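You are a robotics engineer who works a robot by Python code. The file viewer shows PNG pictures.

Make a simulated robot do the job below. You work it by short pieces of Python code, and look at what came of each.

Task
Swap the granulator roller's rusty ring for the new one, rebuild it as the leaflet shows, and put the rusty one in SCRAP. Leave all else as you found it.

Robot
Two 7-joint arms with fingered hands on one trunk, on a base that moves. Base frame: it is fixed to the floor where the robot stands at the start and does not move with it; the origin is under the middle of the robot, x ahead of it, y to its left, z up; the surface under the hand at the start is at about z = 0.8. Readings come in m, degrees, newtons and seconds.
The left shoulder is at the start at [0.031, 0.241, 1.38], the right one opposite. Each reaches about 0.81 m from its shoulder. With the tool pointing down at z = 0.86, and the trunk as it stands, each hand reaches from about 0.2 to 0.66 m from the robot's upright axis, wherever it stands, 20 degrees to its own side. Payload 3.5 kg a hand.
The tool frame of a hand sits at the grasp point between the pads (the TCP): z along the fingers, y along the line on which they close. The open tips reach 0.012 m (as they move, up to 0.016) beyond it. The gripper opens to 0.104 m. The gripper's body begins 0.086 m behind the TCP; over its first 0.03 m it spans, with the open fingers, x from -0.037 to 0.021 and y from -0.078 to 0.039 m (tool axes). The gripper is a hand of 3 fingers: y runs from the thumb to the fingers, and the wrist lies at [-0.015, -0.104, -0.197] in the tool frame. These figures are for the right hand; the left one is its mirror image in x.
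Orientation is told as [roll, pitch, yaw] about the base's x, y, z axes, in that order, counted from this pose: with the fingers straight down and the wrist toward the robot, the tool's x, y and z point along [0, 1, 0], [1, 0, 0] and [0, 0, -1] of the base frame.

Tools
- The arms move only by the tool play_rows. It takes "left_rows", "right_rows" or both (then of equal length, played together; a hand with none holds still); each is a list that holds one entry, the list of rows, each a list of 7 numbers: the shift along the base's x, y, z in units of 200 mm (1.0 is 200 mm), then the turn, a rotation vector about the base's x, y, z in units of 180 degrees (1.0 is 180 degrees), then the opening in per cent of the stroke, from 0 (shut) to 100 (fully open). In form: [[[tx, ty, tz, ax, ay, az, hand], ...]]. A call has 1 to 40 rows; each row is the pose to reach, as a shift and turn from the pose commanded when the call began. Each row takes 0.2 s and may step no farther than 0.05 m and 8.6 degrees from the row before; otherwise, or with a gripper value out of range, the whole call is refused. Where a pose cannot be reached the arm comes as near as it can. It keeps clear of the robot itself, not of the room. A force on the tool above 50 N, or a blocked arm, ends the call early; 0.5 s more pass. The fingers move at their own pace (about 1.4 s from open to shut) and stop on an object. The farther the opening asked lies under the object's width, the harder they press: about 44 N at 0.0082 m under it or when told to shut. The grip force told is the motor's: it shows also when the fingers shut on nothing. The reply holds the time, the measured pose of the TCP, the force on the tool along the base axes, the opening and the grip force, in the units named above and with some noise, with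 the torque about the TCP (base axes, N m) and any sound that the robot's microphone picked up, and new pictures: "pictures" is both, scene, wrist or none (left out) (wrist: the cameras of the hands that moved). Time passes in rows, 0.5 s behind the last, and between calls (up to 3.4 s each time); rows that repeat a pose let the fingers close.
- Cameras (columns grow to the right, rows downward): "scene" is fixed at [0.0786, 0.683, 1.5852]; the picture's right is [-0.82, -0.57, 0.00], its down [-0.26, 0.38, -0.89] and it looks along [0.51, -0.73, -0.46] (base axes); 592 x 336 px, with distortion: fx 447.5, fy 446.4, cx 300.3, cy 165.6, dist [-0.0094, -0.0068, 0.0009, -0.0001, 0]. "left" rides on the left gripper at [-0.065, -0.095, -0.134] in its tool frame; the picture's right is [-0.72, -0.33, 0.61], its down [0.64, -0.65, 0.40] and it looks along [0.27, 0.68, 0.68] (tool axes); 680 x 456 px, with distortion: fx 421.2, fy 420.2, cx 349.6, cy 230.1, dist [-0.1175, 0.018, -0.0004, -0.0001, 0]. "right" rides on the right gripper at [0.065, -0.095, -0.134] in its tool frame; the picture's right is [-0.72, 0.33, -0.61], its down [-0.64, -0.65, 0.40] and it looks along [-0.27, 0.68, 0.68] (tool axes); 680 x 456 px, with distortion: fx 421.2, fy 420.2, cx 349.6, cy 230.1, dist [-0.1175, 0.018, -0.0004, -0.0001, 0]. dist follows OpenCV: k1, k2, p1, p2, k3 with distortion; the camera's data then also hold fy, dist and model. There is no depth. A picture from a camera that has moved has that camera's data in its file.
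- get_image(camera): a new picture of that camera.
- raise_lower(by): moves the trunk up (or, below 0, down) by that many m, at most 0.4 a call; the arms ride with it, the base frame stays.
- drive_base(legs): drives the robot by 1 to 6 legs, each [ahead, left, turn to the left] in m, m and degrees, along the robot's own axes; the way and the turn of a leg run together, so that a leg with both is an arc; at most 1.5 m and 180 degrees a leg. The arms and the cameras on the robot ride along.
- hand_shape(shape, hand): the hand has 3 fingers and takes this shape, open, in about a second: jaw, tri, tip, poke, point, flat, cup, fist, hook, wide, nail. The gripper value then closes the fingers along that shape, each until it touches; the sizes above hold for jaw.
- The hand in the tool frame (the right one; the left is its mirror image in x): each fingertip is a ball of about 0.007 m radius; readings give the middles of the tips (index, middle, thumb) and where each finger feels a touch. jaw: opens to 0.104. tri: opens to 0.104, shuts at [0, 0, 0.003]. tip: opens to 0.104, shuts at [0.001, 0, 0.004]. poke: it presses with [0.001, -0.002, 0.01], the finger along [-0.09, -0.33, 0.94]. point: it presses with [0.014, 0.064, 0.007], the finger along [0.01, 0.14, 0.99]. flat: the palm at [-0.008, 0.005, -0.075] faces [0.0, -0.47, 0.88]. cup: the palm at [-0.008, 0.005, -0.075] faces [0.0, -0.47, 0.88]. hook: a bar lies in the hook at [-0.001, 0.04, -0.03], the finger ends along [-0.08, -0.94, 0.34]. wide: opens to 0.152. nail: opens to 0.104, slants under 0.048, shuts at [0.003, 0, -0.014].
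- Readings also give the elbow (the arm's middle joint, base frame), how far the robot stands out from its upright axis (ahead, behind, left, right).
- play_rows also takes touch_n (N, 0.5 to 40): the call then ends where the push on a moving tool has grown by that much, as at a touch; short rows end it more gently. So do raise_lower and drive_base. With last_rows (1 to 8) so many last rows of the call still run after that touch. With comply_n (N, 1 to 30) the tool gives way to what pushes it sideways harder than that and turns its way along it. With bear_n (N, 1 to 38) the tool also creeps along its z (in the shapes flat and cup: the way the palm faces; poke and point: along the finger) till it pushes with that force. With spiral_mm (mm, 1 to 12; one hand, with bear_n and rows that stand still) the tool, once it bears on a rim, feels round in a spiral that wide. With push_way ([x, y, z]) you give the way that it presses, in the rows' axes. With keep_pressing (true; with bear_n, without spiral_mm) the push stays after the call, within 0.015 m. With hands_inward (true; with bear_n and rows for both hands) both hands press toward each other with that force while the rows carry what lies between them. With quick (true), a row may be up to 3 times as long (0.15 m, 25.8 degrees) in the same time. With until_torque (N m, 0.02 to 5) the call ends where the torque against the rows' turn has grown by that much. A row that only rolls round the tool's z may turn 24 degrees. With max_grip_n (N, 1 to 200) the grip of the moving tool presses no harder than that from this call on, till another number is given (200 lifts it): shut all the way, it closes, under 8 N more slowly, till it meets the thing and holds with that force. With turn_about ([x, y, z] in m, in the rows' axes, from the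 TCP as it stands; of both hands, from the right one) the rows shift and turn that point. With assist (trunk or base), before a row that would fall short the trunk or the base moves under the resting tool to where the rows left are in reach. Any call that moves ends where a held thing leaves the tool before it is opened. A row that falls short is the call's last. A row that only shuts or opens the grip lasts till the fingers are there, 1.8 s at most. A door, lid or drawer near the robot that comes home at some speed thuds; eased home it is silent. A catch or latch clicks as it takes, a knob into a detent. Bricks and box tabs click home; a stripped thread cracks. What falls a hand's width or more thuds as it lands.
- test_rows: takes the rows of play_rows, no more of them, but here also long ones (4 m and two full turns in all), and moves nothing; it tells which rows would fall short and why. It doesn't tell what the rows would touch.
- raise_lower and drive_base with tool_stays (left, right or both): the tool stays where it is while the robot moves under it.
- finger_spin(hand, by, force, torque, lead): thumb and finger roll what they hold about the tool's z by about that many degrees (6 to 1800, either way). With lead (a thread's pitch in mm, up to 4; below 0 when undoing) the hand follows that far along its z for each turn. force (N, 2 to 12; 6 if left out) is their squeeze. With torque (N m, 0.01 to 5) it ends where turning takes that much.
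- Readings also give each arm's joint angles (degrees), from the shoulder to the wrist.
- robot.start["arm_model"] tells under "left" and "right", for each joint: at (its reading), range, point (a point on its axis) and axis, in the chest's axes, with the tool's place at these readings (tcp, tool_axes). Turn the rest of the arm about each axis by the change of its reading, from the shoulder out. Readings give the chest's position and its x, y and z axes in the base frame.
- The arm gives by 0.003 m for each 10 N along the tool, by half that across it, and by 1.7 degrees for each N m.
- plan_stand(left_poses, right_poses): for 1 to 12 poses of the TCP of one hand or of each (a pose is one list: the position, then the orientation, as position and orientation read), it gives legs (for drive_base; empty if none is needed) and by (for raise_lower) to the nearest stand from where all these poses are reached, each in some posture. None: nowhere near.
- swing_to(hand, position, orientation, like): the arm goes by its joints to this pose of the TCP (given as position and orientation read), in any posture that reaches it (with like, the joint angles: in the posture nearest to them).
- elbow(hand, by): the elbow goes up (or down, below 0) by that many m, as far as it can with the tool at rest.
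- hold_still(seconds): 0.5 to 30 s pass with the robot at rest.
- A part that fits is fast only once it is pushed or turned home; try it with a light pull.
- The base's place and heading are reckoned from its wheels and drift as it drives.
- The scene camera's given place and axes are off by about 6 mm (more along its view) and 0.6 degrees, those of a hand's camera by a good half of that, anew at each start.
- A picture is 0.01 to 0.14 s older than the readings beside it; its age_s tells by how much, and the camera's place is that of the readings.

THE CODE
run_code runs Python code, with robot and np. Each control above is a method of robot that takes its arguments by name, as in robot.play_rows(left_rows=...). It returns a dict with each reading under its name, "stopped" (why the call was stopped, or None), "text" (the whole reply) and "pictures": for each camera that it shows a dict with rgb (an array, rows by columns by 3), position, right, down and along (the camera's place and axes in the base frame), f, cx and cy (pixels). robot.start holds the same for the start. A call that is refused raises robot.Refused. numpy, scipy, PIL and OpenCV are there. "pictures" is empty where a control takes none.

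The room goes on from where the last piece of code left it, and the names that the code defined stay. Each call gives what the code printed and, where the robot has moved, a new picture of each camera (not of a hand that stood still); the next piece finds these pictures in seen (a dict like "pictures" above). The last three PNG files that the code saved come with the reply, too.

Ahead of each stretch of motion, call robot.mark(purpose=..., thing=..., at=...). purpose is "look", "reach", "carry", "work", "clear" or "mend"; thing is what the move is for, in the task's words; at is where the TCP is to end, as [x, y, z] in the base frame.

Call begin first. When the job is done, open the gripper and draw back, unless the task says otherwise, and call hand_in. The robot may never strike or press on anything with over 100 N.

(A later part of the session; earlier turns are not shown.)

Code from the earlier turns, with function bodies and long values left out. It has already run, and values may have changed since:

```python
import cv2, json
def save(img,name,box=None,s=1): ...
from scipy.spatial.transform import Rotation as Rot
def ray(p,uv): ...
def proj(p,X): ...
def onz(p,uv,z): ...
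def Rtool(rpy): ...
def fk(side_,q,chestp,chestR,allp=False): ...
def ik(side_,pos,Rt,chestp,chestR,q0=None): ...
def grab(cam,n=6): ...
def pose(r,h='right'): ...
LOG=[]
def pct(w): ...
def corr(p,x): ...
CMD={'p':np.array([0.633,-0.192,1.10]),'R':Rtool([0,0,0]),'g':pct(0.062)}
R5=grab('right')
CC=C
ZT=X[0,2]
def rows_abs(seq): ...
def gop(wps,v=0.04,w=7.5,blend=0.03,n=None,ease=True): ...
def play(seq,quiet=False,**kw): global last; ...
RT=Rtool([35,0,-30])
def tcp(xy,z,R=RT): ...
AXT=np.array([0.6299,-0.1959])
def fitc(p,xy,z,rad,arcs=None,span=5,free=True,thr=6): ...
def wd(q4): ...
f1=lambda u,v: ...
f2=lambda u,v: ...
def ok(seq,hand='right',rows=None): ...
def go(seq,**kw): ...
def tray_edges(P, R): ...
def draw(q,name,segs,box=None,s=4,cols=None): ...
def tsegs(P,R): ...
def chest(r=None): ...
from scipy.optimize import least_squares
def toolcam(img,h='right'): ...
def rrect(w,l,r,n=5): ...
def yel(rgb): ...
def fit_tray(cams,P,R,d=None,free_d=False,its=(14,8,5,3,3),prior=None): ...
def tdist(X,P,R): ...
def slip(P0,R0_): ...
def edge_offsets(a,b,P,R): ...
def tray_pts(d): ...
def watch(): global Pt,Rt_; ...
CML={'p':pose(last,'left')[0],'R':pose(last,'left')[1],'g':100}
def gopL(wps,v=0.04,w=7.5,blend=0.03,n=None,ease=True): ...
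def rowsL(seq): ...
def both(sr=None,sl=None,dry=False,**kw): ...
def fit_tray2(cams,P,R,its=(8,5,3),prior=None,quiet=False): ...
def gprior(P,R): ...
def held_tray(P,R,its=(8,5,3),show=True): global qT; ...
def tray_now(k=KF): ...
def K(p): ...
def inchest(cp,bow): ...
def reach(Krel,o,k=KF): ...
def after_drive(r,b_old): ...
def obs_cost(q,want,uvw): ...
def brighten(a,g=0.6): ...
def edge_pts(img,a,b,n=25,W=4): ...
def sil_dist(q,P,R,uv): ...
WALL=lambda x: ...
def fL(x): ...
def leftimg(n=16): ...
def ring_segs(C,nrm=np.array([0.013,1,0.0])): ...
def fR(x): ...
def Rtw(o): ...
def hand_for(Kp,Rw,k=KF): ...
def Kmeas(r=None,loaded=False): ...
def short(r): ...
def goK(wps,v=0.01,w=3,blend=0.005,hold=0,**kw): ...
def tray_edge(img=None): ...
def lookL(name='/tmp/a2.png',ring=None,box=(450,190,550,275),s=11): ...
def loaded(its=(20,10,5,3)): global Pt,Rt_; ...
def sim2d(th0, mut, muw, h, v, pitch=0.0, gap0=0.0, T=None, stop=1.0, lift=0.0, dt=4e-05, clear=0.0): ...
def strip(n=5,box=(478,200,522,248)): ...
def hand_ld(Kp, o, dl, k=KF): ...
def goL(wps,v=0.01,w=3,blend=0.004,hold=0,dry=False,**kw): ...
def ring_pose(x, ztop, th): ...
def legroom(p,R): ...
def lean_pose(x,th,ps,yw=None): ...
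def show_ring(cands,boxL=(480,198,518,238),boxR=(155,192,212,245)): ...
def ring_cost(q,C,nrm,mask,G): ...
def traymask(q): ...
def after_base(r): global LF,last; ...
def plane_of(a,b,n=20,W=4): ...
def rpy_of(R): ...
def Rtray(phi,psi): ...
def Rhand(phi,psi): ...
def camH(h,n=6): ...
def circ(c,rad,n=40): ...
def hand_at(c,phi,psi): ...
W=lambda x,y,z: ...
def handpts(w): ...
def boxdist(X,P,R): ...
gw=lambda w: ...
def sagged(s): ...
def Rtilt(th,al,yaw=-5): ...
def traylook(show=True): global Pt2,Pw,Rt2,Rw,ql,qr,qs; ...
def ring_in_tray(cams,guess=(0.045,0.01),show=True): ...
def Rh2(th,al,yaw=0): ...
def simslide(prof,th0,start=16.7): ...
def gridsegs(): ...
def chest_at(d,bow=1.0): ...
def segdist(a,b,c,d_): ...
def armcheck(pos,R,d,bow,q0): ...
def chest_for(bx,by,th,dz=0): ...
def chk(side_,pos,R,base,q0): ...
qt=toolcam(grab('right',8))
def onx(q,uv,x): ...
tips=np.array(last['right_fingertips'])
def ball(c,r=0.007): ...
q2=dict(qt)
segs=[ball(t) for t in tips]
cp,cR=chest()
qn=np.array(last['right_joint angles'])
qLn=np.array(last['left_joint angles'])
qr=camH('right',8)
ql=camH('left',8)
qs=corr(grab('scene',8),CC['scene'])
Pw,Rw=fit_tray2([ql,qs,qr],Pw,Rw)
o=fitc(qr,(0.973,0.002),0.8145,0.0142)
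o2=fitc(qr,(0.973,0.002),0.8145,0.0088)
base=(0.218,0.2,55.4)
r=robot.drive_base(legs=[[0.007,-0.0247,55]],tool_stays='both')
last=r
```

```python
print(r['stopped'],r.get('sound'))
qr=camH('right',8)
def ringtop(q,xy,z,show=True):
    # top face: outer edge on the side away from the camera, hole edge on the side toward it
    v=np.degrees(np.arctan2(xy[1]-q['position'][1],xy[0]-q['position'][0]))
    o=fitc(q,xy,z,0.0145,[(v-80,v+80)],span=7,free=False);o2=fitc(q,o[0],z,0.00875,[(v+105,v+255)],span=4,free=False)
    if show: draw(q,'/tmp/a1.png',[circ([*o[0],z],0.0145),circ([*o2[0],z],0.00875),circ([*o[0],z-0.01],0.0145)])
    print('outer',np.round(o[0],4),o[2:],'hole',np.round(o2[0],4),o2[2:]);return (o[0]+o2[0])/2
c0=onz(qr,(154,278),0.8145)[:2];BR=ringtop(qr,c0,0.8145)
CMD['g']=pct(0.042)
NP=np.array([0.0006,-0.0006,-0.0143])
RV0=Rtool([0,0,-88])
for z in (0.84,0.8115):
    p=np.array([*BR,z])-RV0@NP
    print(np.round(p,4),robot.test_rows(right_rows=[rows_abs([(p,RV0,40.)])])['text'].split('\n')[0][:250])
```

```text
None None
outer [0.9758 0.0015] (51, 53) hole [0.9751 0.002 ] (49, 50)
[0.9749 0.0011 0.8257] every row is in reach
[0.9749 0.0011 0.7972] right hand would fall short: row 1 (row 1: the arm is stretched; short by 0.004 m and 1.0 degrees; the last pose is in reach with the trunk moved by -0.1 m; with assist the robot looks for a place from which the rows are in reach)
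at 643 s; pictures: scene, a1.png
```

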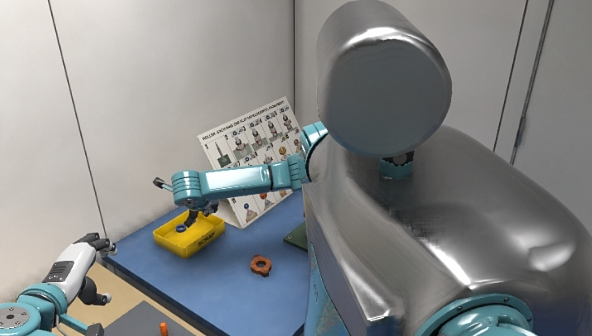

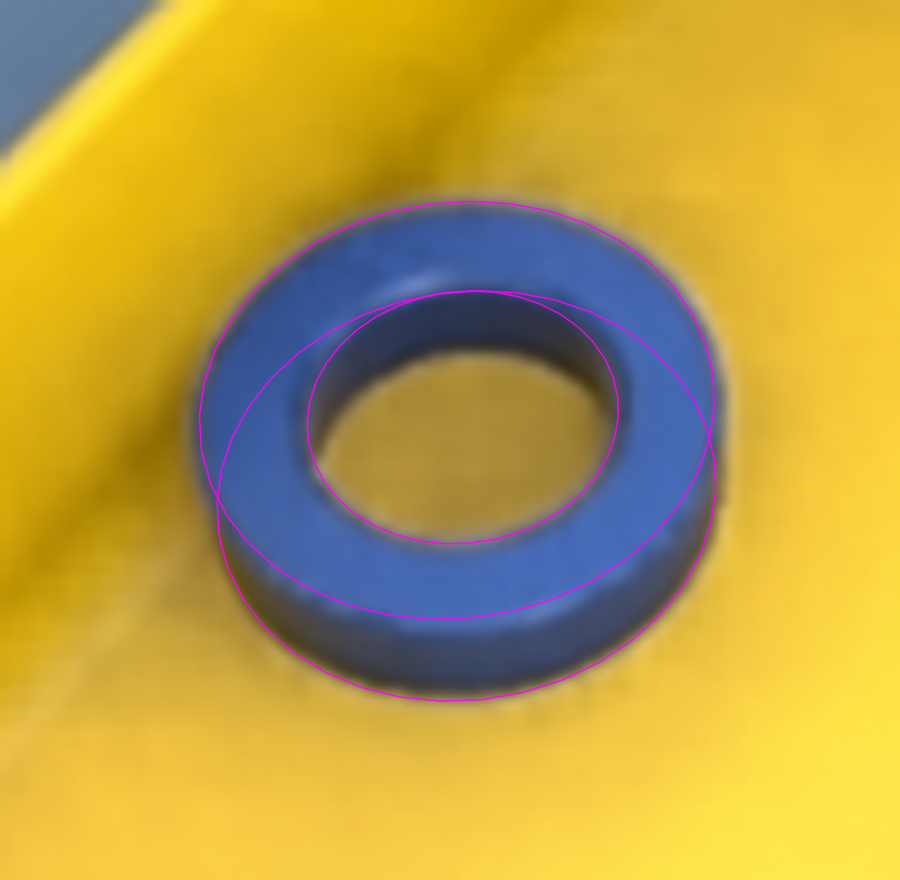

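```python
pov=np.array([BR[0]-0.001,BR[1],0.903])-RV0@NP
seq=gop([(pov,RV0,pct(0.042))],v=0.02,w=5)
robot.mark(purpose='mend',thing='blue ring in the SCRAP tray',at=[float(v) for v in np.round(pov-[0,0,0.09],3)])
r=go(seq,pictures='none')
r=robot.raise_lower(by=-0.055);last=r;after_drive(r,np.zeros(3))
print(r['stopped'],r['right_position'],r['right_orientation'],r['right_joint angles'],r['right_elbow'],r['left_position'],r['chest position'],r['text'].split('\n')[-1])
qr=camH('right',8)
BR=ringtop(qr,BR,0.8145)
p,R=pose(r);print('pinch centre',np.round(p+R@NP,4),r['right_fingertips'])
ql=camH('left',8);qs=corr(grab('scene',8),CC['scene'])
Pw,Rw=fit_tray2([ql,qs,qr],Pw,Rw);print(np.round(Pw,4),np.round(Rw,3))
draw(qr,'/tmp/a2.png',tsegs(Pw,Rw),box=(100,100,500,456),s=2.5)
```

```text
time: 644.3 | right_position: [0.9742, 0.0024, 0.8885] | right_orientation: [0.0, 0.0, -88.2] | right_wrist_force: [0.0, -0.9, -0.4] | right_wrist_torque: [-0.01, 0.01, -0.02] | right_gripper_width: 0.0431 | right_finger_force: 0.2 | right_fingertips: [[0.001, 0.0279, -0.0146], [-0.0088, -0.0041, -0.0474], [0.0007, -0.0288, -0.0152]] | right_joint angles: [39.0, 52.8, -12.4, 48.7, 15.2, -101.2, 108.2] | right_elbow: [0.6899, 0.0171, 1.1114] | right joints allow a turn about the tool's z of: [10.0, -100.0]
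   err [ 0.3  1.3 -0.2]
None [0.9735, 0.001, 0.8361] [0.2, 0.0, -88.1] [35.1, 46.0, 9.3, 55.2, -2.8, -104.4, 99.4] [0.6835, 0.0329, 1.0251] [0.6859, 0.384, 1.0056] [0.2463, 0.2357, 1.199] chest axes: [[0.6587, 0.7406, -0.1328], [-0.7472, 0.6646, -0.0002], [0.0881, 0.0994, 0.9911]]
outer [0.9762 0.0024] (40, 54) hole [0.9759 0.0029] (26, 50)
pinch centre [0.974  0.0016 0.8504] [[0.001, 0.0279, -0.0146], [-0.0088, -0.0041, -0.0474], [0.0007, -0.0288, -0.0152]]
tray fit n 186 median res 0.22
[0.9283 0.0074 0.8008] [[ 1.    -0.011  0.013]
 [ 0.011  1.    -0.008]
 [-0.013  0.008  1.   ]]
at 646 s; pictures: scene, right, left, a1.png, a2.png
```

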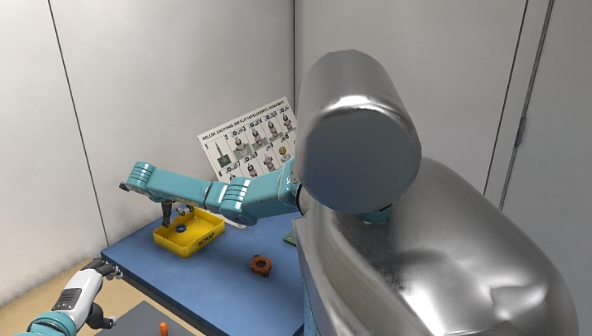

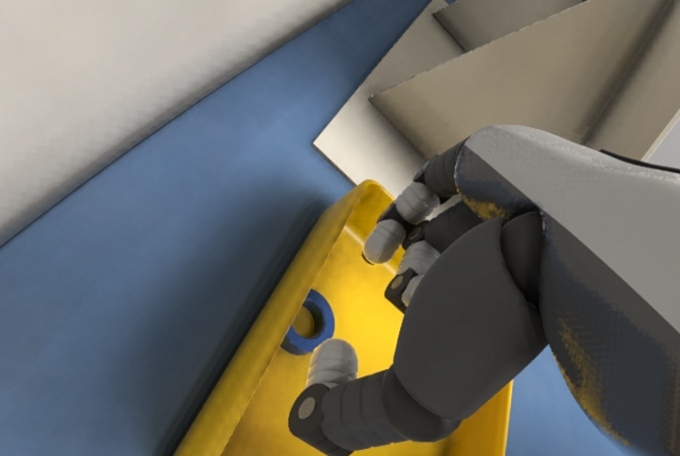

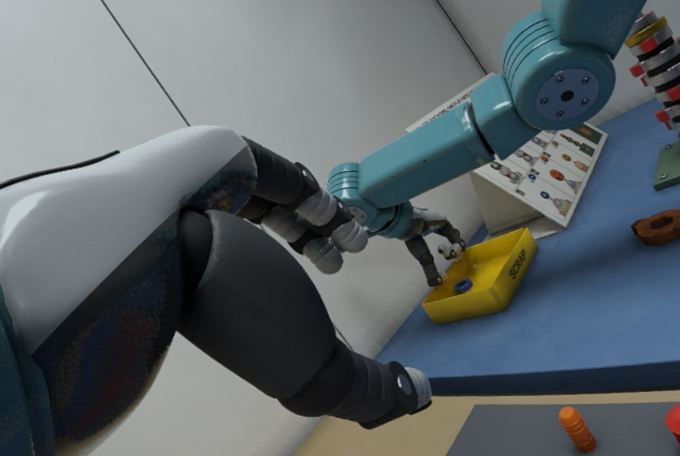

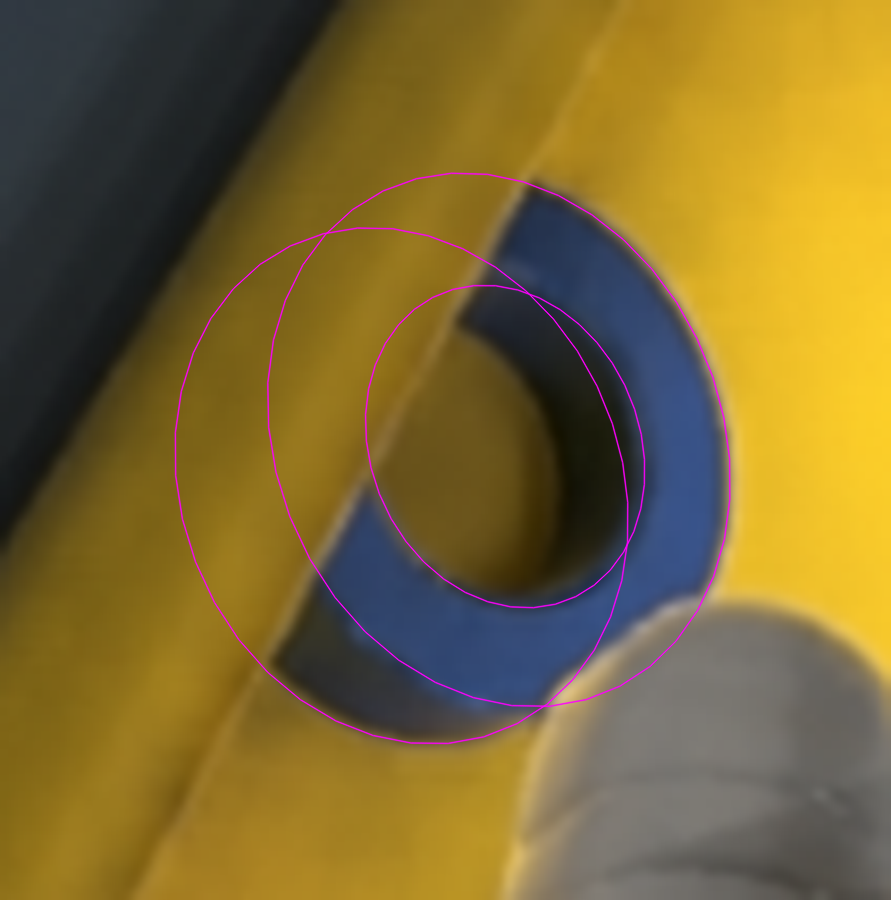

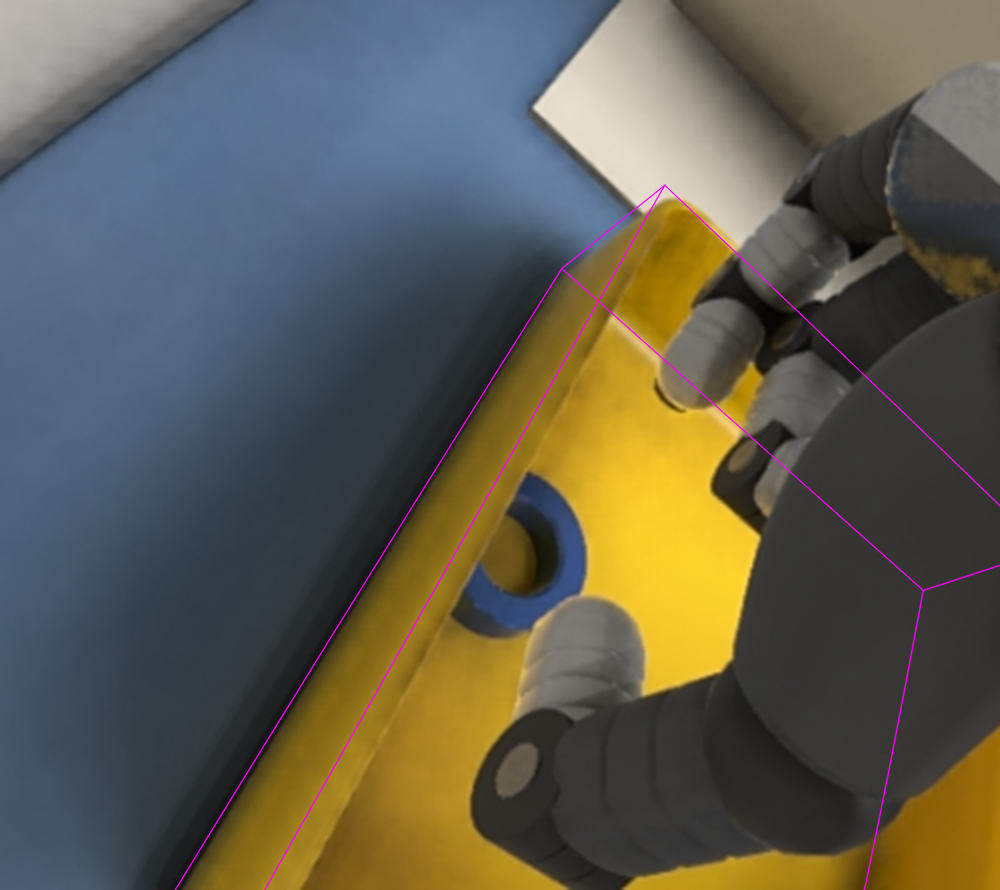

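```python
NP=np.array([0.0012,0.0,-0.0148]);BR=np.array([0.9757,0.0024]);RV0=Rtool([0,0,-88.5])
pg=lambda z: np.array([*BR,z])-RV0@NP
g_=pct(0.042)
seq=gop([(pg(0.835),RV0,g_),(pg(0.819),RV0,g_)],v=0.009,w=3,blend=0.005)
robot.mark(purpose='reach',thing='blue ring',at=[float(v) for v in np.round(pg(0.8115),3)])
r=go(seq,pictures='none')
qr=camH('right',8);BR2=ringtop(qr,BR,0.8145)
p,R=pose(r);print('pinch centre',np.round(p+R@NP,4),'ring',np.round(BR2,4),r['right_fingertips'],r.get('right_touch'))
save(qr['rgb'],'/tmp/a2.png',box=(240,180,480,456),s=3.5)
```

```text
time: 647.0 | right_position: [0.9754, 0.0048, 0.8009] | right_orientation: [-0.3, -0.2, -88.6] | right_wrist_force: [0.0, 1.0, 0.1] | right_wrist_torque: [-0.01, 0.04, 0.0] | right_gripper_width: 0.0431 | right_finger_force: 0.0 | right_fingertips: [[0.001, 0.0279, -0.0146], [-0.0088, -0.0041, -0.0474], [0.0007, -0.0288, -0.0152]] | right_joint angles: [37.9, 43.9, 7.5, 46.7, -4.3, -98.4, 101.3] | right_elbow: [0.685, 0.0507, 1.0219] | right joints allow a turn about the tool's z of: [10.0, -150.0]
   err [ 0.9  2.4 -3.3]
outer [0.9779 0.0022] (40, 53) hole [0.9772 0.0025] (19, 50)
pinch centre [0.9767 0.0049 0.8157] ring [0.9775 0.0024] [[0.001, 0.0279, -0.0146], [-0.0088, -0.0041, -0.0474], [0.0007, -0.0288, -0.0152]] None
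at 647 s; pictures: scene, right, a1.png, a2.png
```

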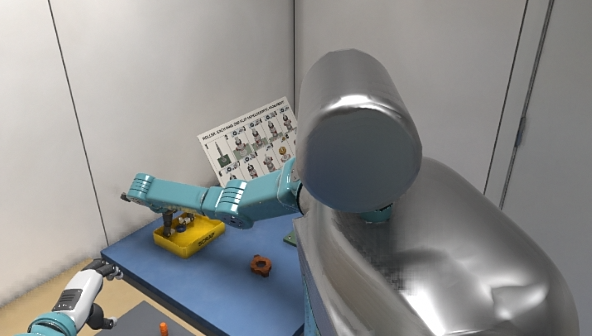

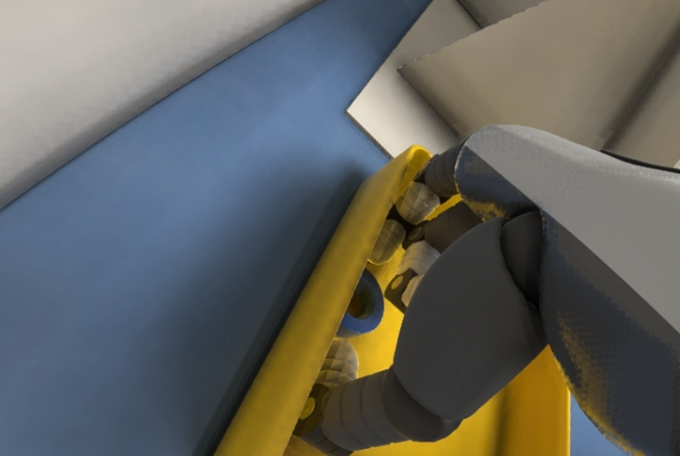

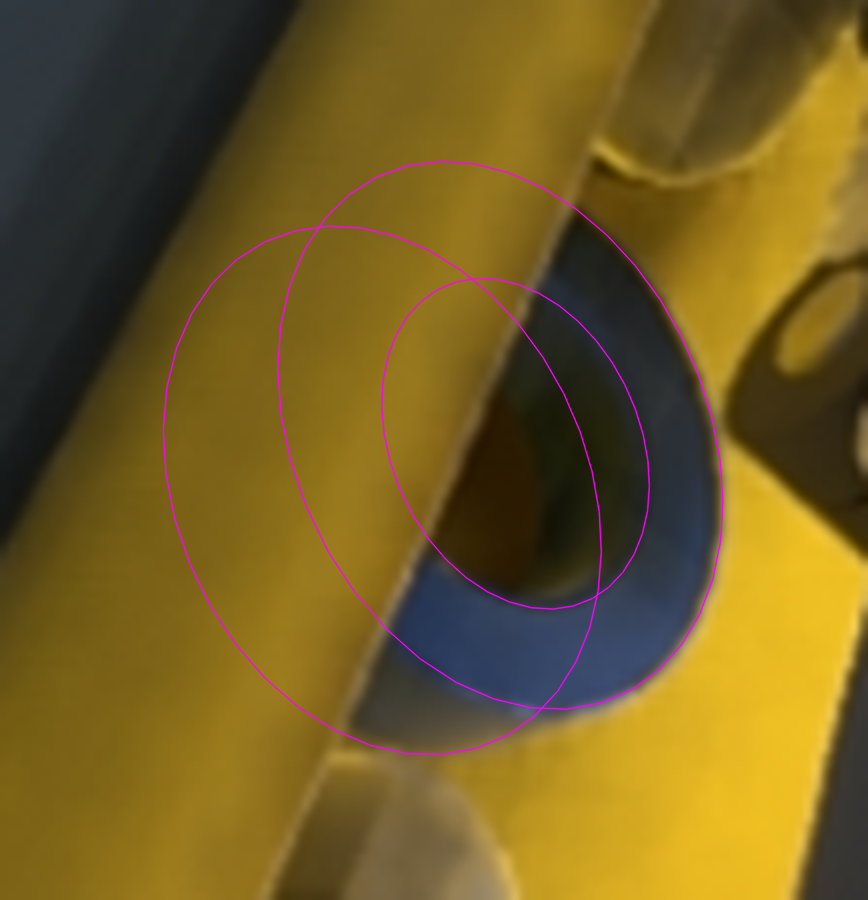

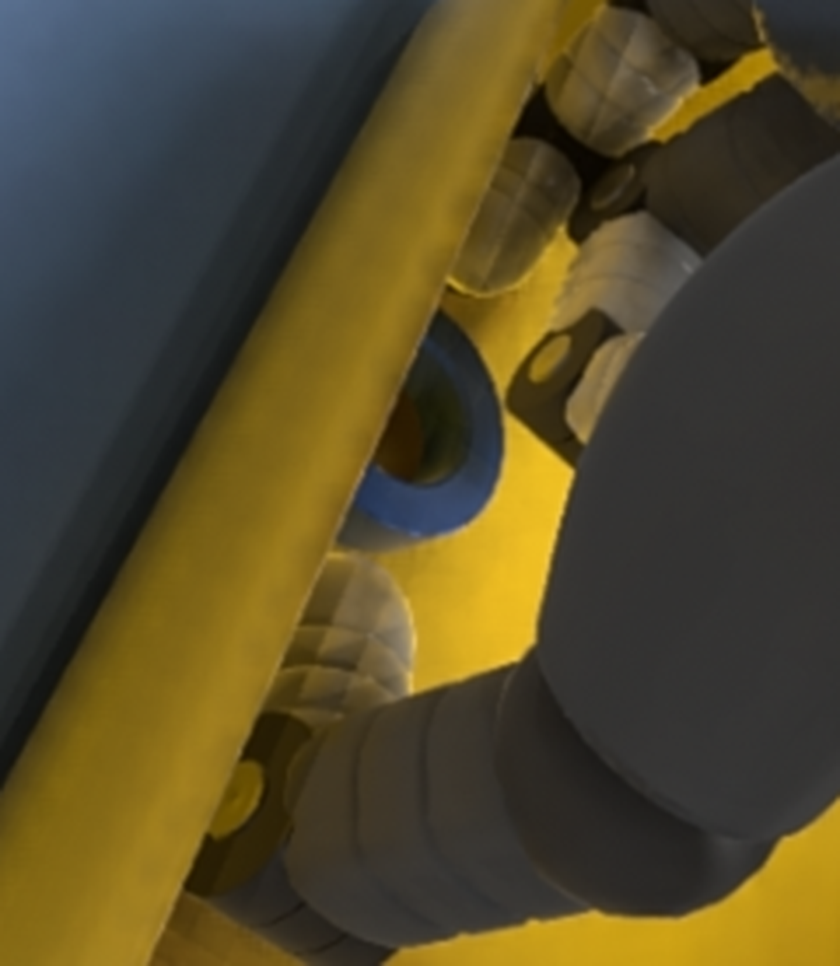

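```python
p0=CMD['p'].copy()
seq=[(p0+[0.0005,-0.001,-0.002*(i+1)],RV0,g_) for i in range(7)]
r=go(seq,touch_n=2.5,pictures='none')
def ring_tool(ztop_rel=0.002,name='/tmp/a1.png',guess=None):
    # ring's centre in the tool frame, with its top ztop_rel above the tips' middles
    qt=toolcam(grab('right',10));tips=np.array(last['right_fingertips']);z=(tips[0,2]+tips[2,2])/2-ztop_rel
    F=np.diag([1.,-1,-1]);q=dict(qt)
    for k in ('position','right','down','along'): q[k]=F@np.array(qt[k])
    q['rgb']=brighten(qt['rgb'],0.6)
    xy=np.array([0.001,0.0]) if guess is None else guess
    return q,xy,-z
q,xy,z=ring_tool()
for dz in (0,):
    o=fitc(q,xy,z,0.0149,[(-190,-100),(110,175)],span=7,free=False);print('ring in tool x, y',np.round(o[0]*[1000,-1000],1),o[2:])
draw(q,'/tmp/a1.png',[circ([*o[0],z],0.0149),circ([*o[0],z],0.009),circ([*o[0],z-0.0097],0.0149)])
print(r['right_fingertips'],r.get('right_touch'))
```

```text
time: 648.5 | right_position: [0.9748, 0.0021, 0.798] | right_orientation: [-0.3, -0.3, -88.6] | right_wrist_force: [0.2, -0.2, 2.4] | right_wrist_torque: [0.0, -0.01, -0.04] | right_gripper_width: 0.0418 | right_finger_force: 0.1 | right_fingertips: [[0.001, 0.0279, -0.0146], [-0.0088, -0.0041, -0.0474], [0.0009, -0.0287, -0.0144]] | right_touch: [[0.0047, 0.0244, -0.006], -, [-0.0025, -0.0228, -0.0067]] | right_joint angles: [37.7, 43.8, 7.5, 46.0, -4.4, -97.5, 101.4] | right_elbow: [0.6845, 0.0484, 1.0244] | right joints allow a turn about the tool's z of: [10.0, -150.0] | stopped in row 5 (right hand): the force on the tool changed by as much as was asked; the commanded pose now lies on the row's line, as far along as the tool got
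STOPPED at [0.975  0.0014 0.798 ] off line 0.0008
ring in tool x, y [ 1.8 -0.5] (39, 50)
[[0.001, 0.0279, -0.0146], [-0.0088, -0.0041, -0.0474], [0.0009, -0.0287, -0.0144]] [[0.0047, 0.0244, -0.006], None, [-0.0025, -0.0228, -0.0067]]
at 648 s; pictures: scene, right, a1.png
```

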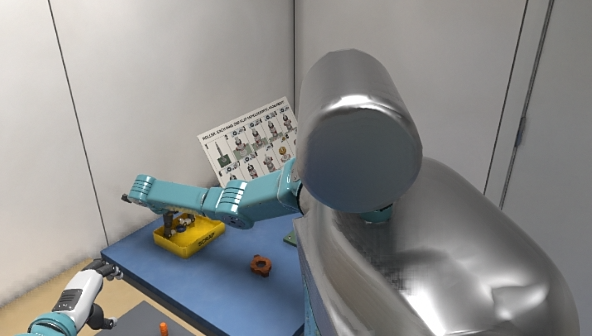

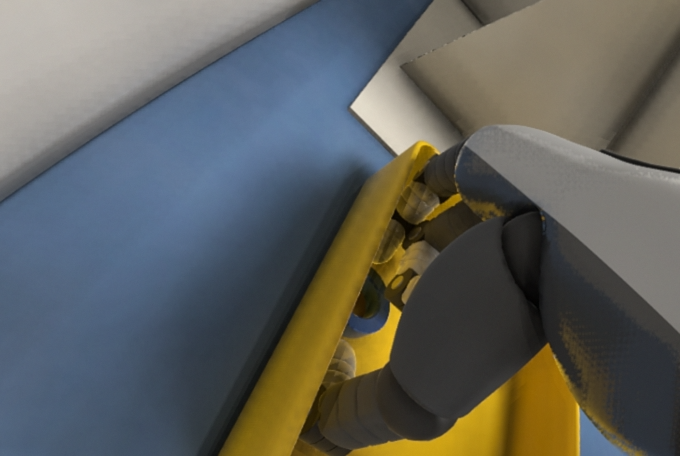

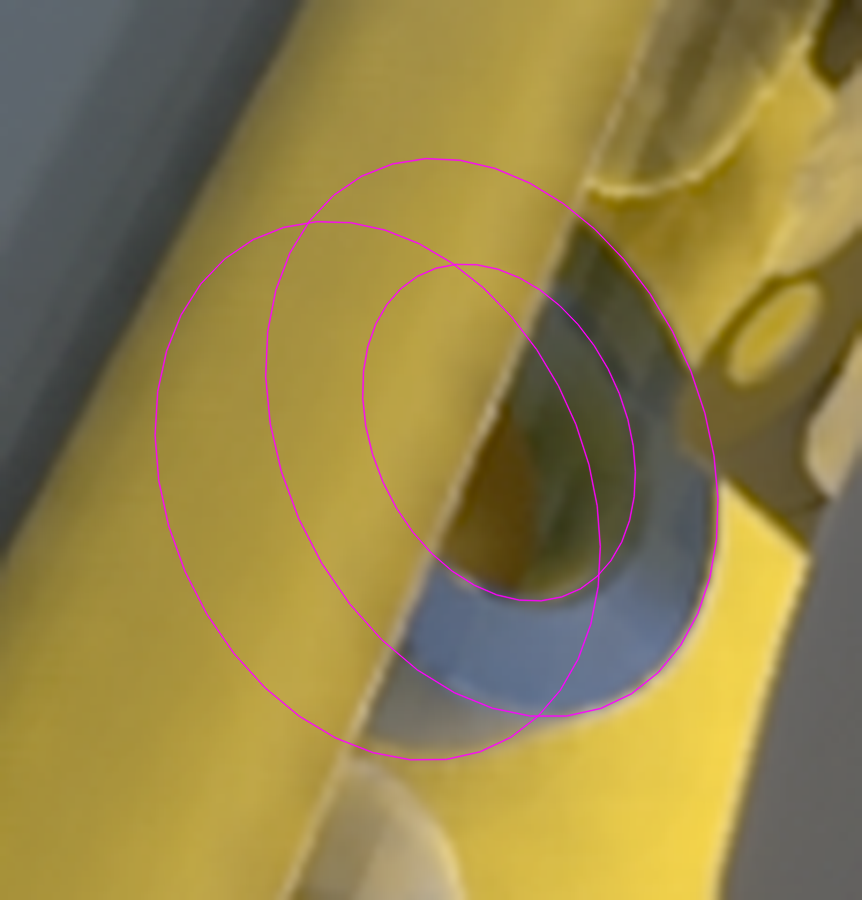

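```python
p0=CMD['p'].copy()+[0.0004,0,0]
robot.mark(purpose='reach',thing='blue ring',at=[float(v) for v in np.round(p0,3)])
r=play([(p0,RV0,0.0)],max_grip_n=4,bear_n=2.5,pictures='none')
print(r['text'].split('\n')[-1])
q,xy,z=ring_tool()
o=fitc(q,xy,z,0.0149,[(-190,-100),(110,175)],span=7,free=False);print('ring in tool x, y',np.round(o[0]*[1000,-1000],1),o[2:])
save(q['rgb'],'/tmp/a1.png',box=(300,220,440,380),s=6)
```

```text
time: 649.2 | right_position: [0.976, 0.0011, 0.7968] | right_orientation: [-0.3, -0.3, -88.6] | right_wrist_force: [-0.7, 0.1, 1.9] | right_wrist_torque: [0.0, 0.0, 0.01] | right_gripper_width: 0.0311 | right_finger_force: 0.0 | right_fingertips: [[0.0022, 0.0211, -0.0142], [-0.0088, -0.0041, -0.0474], [0.0019, -0.0241, -0.0153]] | right_touch: [[0.0049, 0.0168, -0.0088], -, [0.0009, -0.0231, -0.0083]] | right_joint angles: [38.2, 43.8, 7.3, 45.4, -4.6, -97.2, 101.5] | right_elbow: [0.6852, 0.0511, 1.0226] | right joints allow a turn about the tool's z of: [10.0, -150.0]
   err [ 0.6 -0.3 -1.2]
chest axes: [[0.6586, 0.7406, -0.1333], [-0.7472, 0.6645, -0.0002], [0.0885, 0.0997, 0.9911]]
ring in tool x, y [ 1.  -0.8] (38, 50)
at 649 s; pictures: scene, right, a1.png
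```

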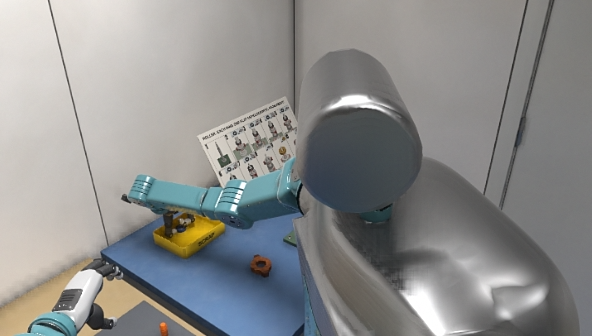

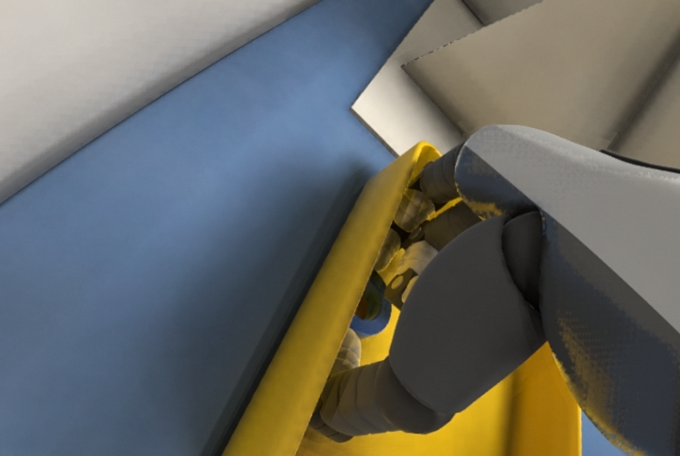

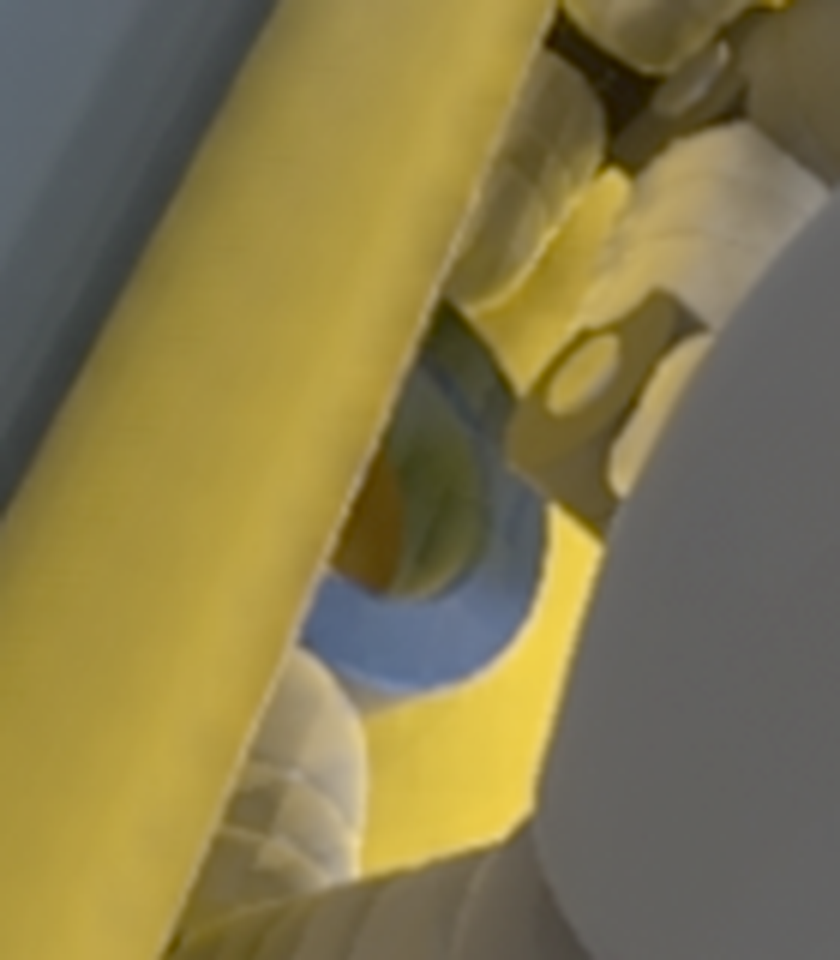

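```python
p0=CMD['p'].copy()+[-0.0007,0,0]
r=play([(p0,RV0,0.0)]*3,max_grip_n=4,bear_n=2.5,pictures='none')
q,xy,z=ring_tool()
o=fitc(q,xy,z,0.0149,[(-190,-100),(110,175)],span=7,free=False);print('ring in tool x, y',np.round(o[0]*[1000,-1000],1),o[2:])
save(q['rgb'],'/tmp/a1.png',box=(300,220,440,380),s=6)
```

```text
time: 650.1 | right_position: [0.9749, 0.003, 0.798] | right_orientation: [-0.3, -0.2, -88.6] | right_wrist_force: [0.9, -0.2, 1.5] | right_mean force: [-0.01, -0.2, 2.04] | right_wrist_torque: [0.01, -0.02, 0.0] | right_gripper_width: 0.0254 | right_finger_force: 3.8 | right_fingertips: [[0.0024, 0.0187, -0.014], [-0.0096, -0.004, -0.0532], [0.0024, -0.0214, -0.0151]] | right_touch: [[0.0018, 0.0136, -0.013], -, [0.0012, -0.0158, -0.012]] | right_joint angles: [37.8, 43.8, 7.5, 45.9, -4.4, -97.4, 101.5] | right_elbow: [0.6866, 0.0501, 1.0248] | right joints allow a turn about the tool's z of: [10.0, -150.0]
   err [0.2 1.6 0. ]
ring in tool x, y [ 0.5 -1.6] (45, 50)
at 650 s; pictures: scene, right, a1.png
```

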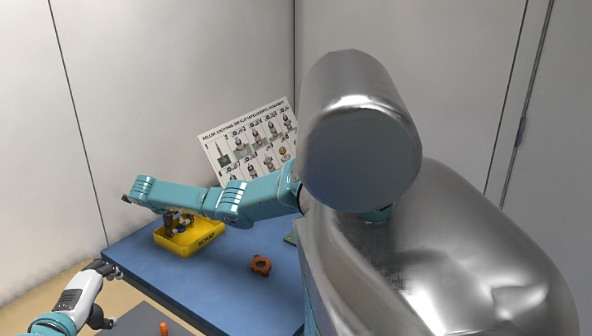

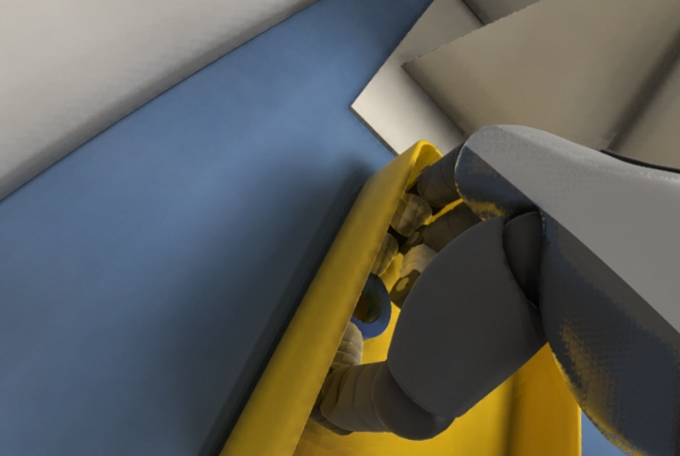

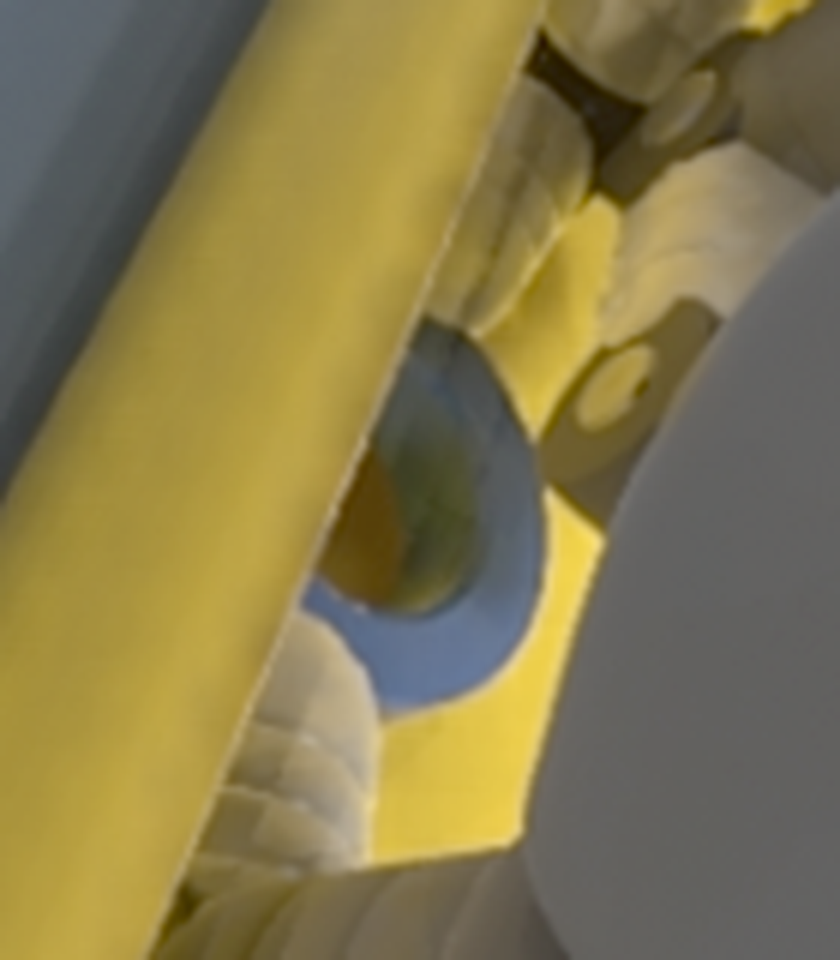

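```python
p0=CMD['p'].copy()
seq=[(p0+[-0.0005,0,0.006],RV0,0.),(p0+[-0.003,0,0.013],RV0,0.),(p0+[-0.012,0,0.019],RV0,0.),(p0+[-0.024,0,0.023],RV0,0.),(p0+[-0.034,0,0.026],RV0,0.),(p0+[-0.038,0,0.027],RV0,0.)]
robot.mark(purpose='carry',thing='blue ring',at=[0.63,-0.196,1.04])
r=go(seq,pictures='none')
def ring6(q,C,n,its=(7,4,2.5),show=True,name='/tmp/a1.png',RO=0.0149,RI=0.00875,HT=0.0097):
    # pose of the ring (centre of its top face, axis) from its edges, in the camera's given frame
    C=np.array(C,float);n=np.array(n,float)/np.linalg.norm(n)
    im=cv2.GaussianBlur(q['rgb'].astype(np.float32),(0,0),0.6);a=q['rgb'].astype(float);blue=(a[...,2]-a[...,0])/(a.sum(2)+20)>0.09
    def curves(C,n):
        v=C-q['position'];e1=v-n*(v@n);e1/=np.linalg.norm(e1);e2=np.cross(n,e1)
        def arc(c,r_,a0,a1,N):
            t=np.radians(np.linspace(a0,a1,N))[:,None];return c+r_*(np.cos(t)*e1+np.sin(t)*e2)
        return [arc(C-n*0.0003,RO,-78,78,36),arc(C-n*(HT-0.0003),RO,105,255,36),arc(C-n*0.0005,RI,125,235,22),arc(C-n*(HT-0.0005),RI,-55,55,22)]
    for W_ in its:
        obs=[]
        for k,cv in enumerate(curves(C,n)):
            uv=proj(q,cv);t=np.gradient(uv,axis=0);nr=np.c_[t[:,1],-t[:,0]];nr/=np.linalg.norm(nr,axis=1)[:,None]
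            s_=np.arange(-W_-1,W_+1.01,0.25);Q=uv[:,None]+nr[:,None]*s_[None,:,None]
            v=cv2.remap(im,Q[...,0].astype(np.float32),Q[...,1].astype(np.float32),cv2.INTER_CUBIC)
            g=np.linalg.norm(v[:,4:]-v[:,:-4],axis=2);j=g.argmax(1)
            for i in range(len(uv)):
                if not(0<j[i]<g.shape[1]-1 and g[i,j[i]]>8): continue
                e=Q[i,j[i]+2];b1=blue[int(round(e[1]+2.5*nr[i,1])),int(round(e[0]+2.5*nr[i,0]))];b2=blue[int(round(e[1]-2.5*nr[i,1])),int(round(e[0]-2.5*nr[i,0]))]
                if any(np.linalg.norm(e-proj(q,t_)[0])<rr for t_,rr in MASKS): continue
                obs.append((k,i,e,nr[i]))
        def f(x):
            cs=[proj(q,c) for c in curves(C+x[:3],Rot.from_rotvec([x[3],x[4],0]).as_matrix()@n)]
            return np.r_[[(cs[k][i]-e)@nn/0.4 for k,i,e,nn in obs],x[:3]*100,x[3:]*3]
        s=least_squares(f,np.zeros(5),loss='cauchy',x_scale=[1e-3]*3+[0.05]*2)
        C=C+s.x[:3];n=Rot.from_rotvec([s.x[3],s.x[4],0]).as_matrix()@n
    if show: draw(q,name,curves(C,n))
    print('ring top centre',np.round(C*1000,1),'axis',np.round(n,3),'inliers',int((np.abs(s.fun[:-5])<1.5).sum()),'/',len(obs));return C,n
def ring_held(C=None,n=None):
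    global MASKS,qH
    qH=toolcam(grab('right',10));qH['rgb']=brighten(qH['rgb'],0.7);tips=np.array(last['right_fingertips'])
    MASKS=[(tips[2],23),(tips[2]+[0,-0.012,-0.005],26)]
    return ring6(qH,[0.0008,-0.0014,-0.0165] if C is None else C,[0,0,-1] if n is None else n)
RC,RNn=ring_held()
```

```text
time: 651.6 | right_position: [0.9366, 0.0023, 0.8234] | right_orientation: [-0.2, -0.3, -88.6] | right_wrist_force: [-0.1, 1.1, -0.6] | right_wrist_torque: [-0.03, 0.0, 0.03] | right_gripper_width: 0.0256 | right_finger_force: 2.4 | right_fingertips: [[0.0024, 0.0187, -0.014], [-0.0085, -0.004, -0.0542], [0.0024, -0.0214, -0.0151]] | right_touch: [[0.0025, 0.0141, -0.014], -, [0.0005, -0.0163, -0.015]] | right_joint angles: [23.8, 43.7, 14.8, 69.0, -1.5, -110.5, 101.8] | right_elbow: [0.6544, 0.0116, 1.0002] | right joints allow a turn about the tool's z of: [40.0, -180.0]
   err [-0.1  0.9 -1.6]
ring top centre [ -1.4   1.2 -12.1] axis [ 0.046 -0.082 -0.996] inliers 67 / 100
at 652 s; pictures: scene, right, a1.png
```

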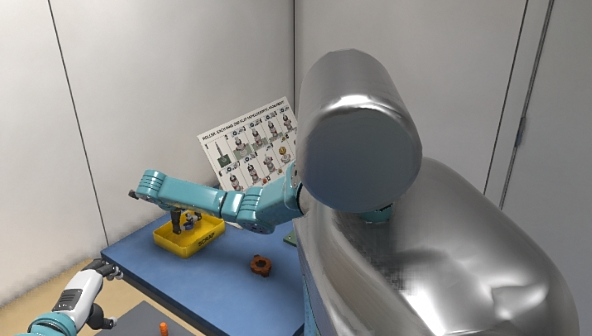

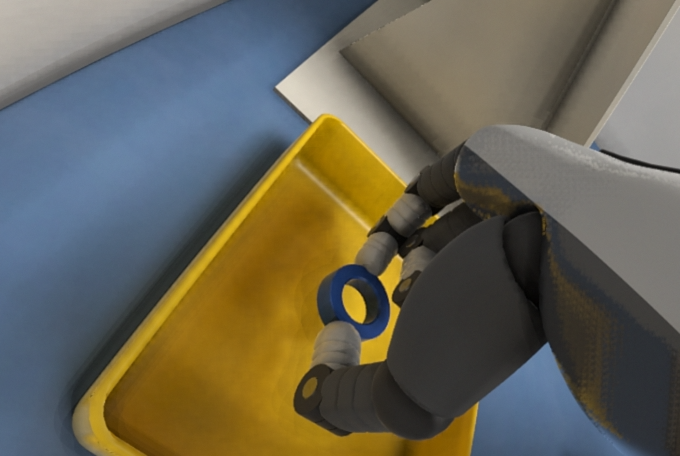

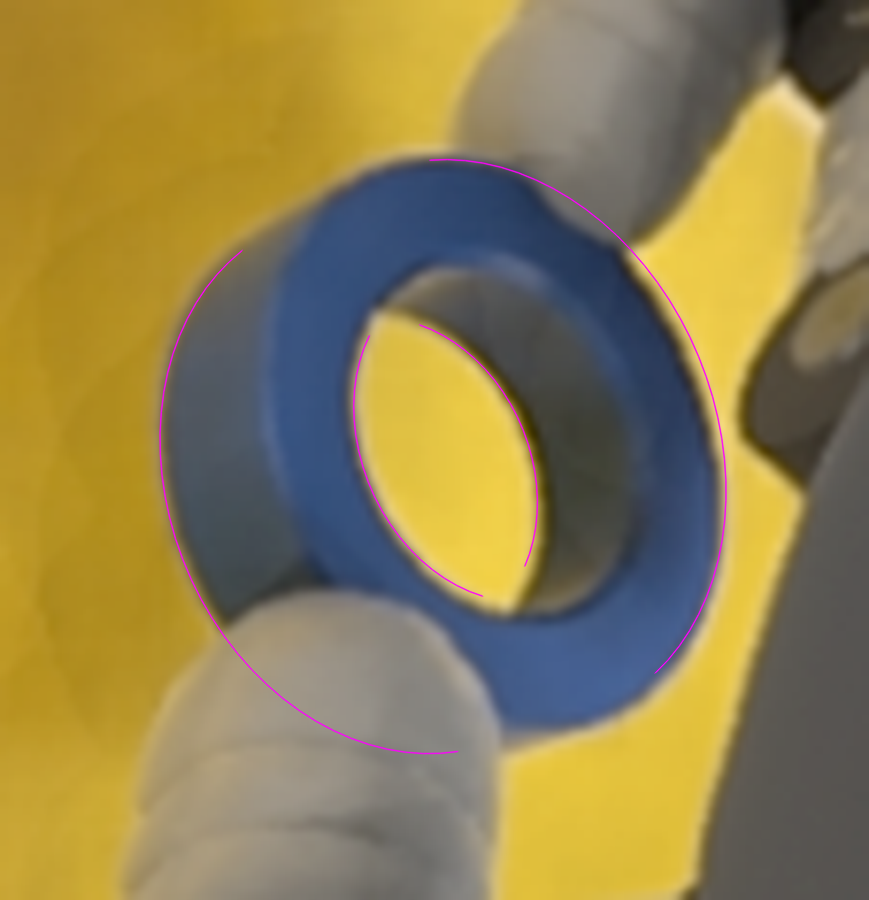

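```python
H0=qH['rgb'].copy()
cp,cR=chest();b0=np.array(last['robot x, y, heading']);qn=np.array(last['right_joint angles'])
C1=(np.array([0.2342,0.2168,1.2541]),np.array([0.2013,0.2177,0.4]))
def chest_up(bx,by,th,dz=0.0):
    Rz=Rot.from_euler('z',th,degrees=True).as_matrix();bow=5.35-dz*43
    return np.array([bx,by,1.254+dz])+Rz@np.array([0.033-dz*0.25,0,0]),Rz@Rot.from_euler('y',bow,degrees=True).as_matrix()
def chk2(side_,pos,R,base,q0):
    c1,c2=chest_up(*base);q,e,el=ik(side_,np.array(pos,float),R,c1,c2,q0);pts=fk(side_,q,c1,c2,True)[2]
    s0,s1=np.array([*AXT[:2],0.8]),np.array([*AXT[:2],ZT])
    return np.round(q).astype(int).tolist(),round(float(e),1),np.round(el,2).tolist(),round(float(min(segdist(pts[1],pts[3],s0,s1),segdist(pts[3],pts[5],s0,s1))),3)
for base in [(0.2,0.2,0,0),(0.17,0.2,0,0),(0.19,0.13,0,0),(0.19,0.2,-15,0),(0.2,0.2,0,0.05),(0.113,-0.003,0,0)]:
    print(base);q=[50,20,-50,60,0,-70,70]
    for nm,pos,R in [('wait',[0.875,0.05,0.85],Rtool([0,0,-30])),('mid',[0.75,-0.06,0.98],Rtool([0,0,-25])),('over',[0.63,-0.196,1.07],Rtool([0,0,-20])),('low',[0.63,-0.196,1.03],Rtool([0,0,-20])),('RT',tcp(AXT,1.027),RT)]:
        q,e,el,ds=chk2('right',pos,R,base,q);print('  ',nm,q,e,el,ds)
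for L in LOG:
    if 'right_position' in L and abs(L['right_position'][0]-0.63)<0.01 and abs(L['right_orientation'][0])<3 and L['time']<150 and abs(L['right_orientation'][2])<5: print(L['time'],L['right_position'],L['right_orientation'],L['right_joint angles'],L['right_elbow'])
```

```text
(0.2, 0.2, 0, 0)
   wait [70, -1, -72, 27, 26, -59, 72] 0.0 [0.53, -0.01, 1.13] 0.218
   mid [81, 48, -85, 104, 42, -82, 85] 0.0 [0.47, -0.24, 1.2] 0.155
   over [70, 86, -61, 128, 58, -77, 65] 0.0 [0.3, -0.34, 1.24] 0.23
   low [58, 85, -57, 128, 52, -72, 68] 0.0 [0.3, -0.34, 1.24] 0.195
   RT [53, 103, -68, 126, 51, -25, 94] 0.0 [0.23, -0.34, 1.29] 0.203
(0.17, 0.2, 0, 0)
   wait [73, -7, -77, 11, 33, -48, 68] 17.0 [0.5, 0.02, 1.15] 0.247
   mid [89, -3, 50, 2, -69, -74, 30] 103.8 [0.53, -0.05, 1.24] 0.224
   over [100, 23, 70, 2, -68, -94, -8] 167.6 [0.49, -0.18, 1.28] 0.231
   low [95, 23, 72, 2, -68, -89, -8] 168.7 [0.49, -0.19, 1.26] 0.195
   RT [83, 41, 106, 2, -52, -90, -21] 164.0 [0.43, -0.26, 1.2] 0.211
(0.19, 0.13, 0, 0)
   wait [73, -13, -84, 11, 36, -52, 75] 17.6 [0.51, -0.01, 1.15] 0.222
   mid [88, -13, 44, 2, -70, -79, 42] 111.1 [0.54, -0.06, 1.23] 0.222
   over [100, 12, 65, 2, -70, -99, 4] 195.6 [0.53, -0.2, 1.29] 0.228
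   low [94, 12, 66, 2, -70, -94, 4] 196.5 [0.53, -0.2, 1.26] 0.192
   RT [83, 34, 108, 2, -57, -92, -16] 203.7 [0.47, -0.3, 1.19] 0.21
(0.19, 0.2, -15, 0)
   wait [73, -20, -89, 11, 38, -42, 70] 50.2 [0.46, 0.01, 1.15] 0.242
   mid [88, -18, 44, 2, -65, -68, 32] 74.0 [0.48, -0.05, 1.24] 0.22
   over [100, 5, 67, 2, -67, -88, -4] 141.7 [0.45, -0.17, 1.29] 0.234
   low [95, 5, 68, 2, -67, -84, -4] 142.9 [0.45, -0.17, 1.26] 0.195
   RT [87, 22, 101, 2, -54, -83, -16] 144.1 [0.4, -0.25, 1.21] 0.21
(0.2, 0.2, 0, 0.05)
   wait [66, -7, -78, 11, 30, -44, 73] 20.4 [0.51, 0.02, 1.17] 0.249
   mid [81, -3, 49, 2, -69, -70, 33] 110.2 [0.54, -0.04, 1.26] 0.232
   over [91, 25, 73, 2, -67, -90, -10] 179.2 [0.5, -0.19, 1.3] 0.234
   low [85, 25, 76, 2, -67, -85, -11] 177.2 [0.5, -0.19, 1.27] 0.196
   RT [69, 42, 113, 2, -45, -87, -30] 164.2 [0.42, -0.26, 1.21] 0.215
(0.113, -0.003, 0, 0)
   wait [73, -20, -88, 11, 32, -42, 86] 111.1 [0.42, -0.11, 1.15] 0.17
   mid [88, -23, -89, 2, 55, -68, 59] 33.2 [0.43, -0.1, 1.22] 0.206
   over [99, -12, 50, 2, -69, -94, 30] 143.7 [0.46, -0.2, 1.29] 0.234
   low [94, -12, 50, 2, -70, -90, 32] 144.6 [0.47, -0.2, 1.26] 0.195
   RT [92, 6, 85, 2, -64, -80, 19] 189.0 [0.46, -0.3, 1.24] 0.202
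9.9 [0.6317, -0.1969, 1.0556] [0.0, 0.0, 0.2] [61.6, 39.3, -46.0, 114.6, 41.0, -96.9, 50.8] [0.379, -0.4162, 1.1279]
43.2 [0.6302, -0.1964, 1.0562] [0.0, -0.5, -0.1] [122.7, 44.4, -122.7, 115.3, 63.0, -58.7, 81.0] [0.3806, -0.4343, 1.3404]
at 652 s; pictures: none, as the robot has not moved
```

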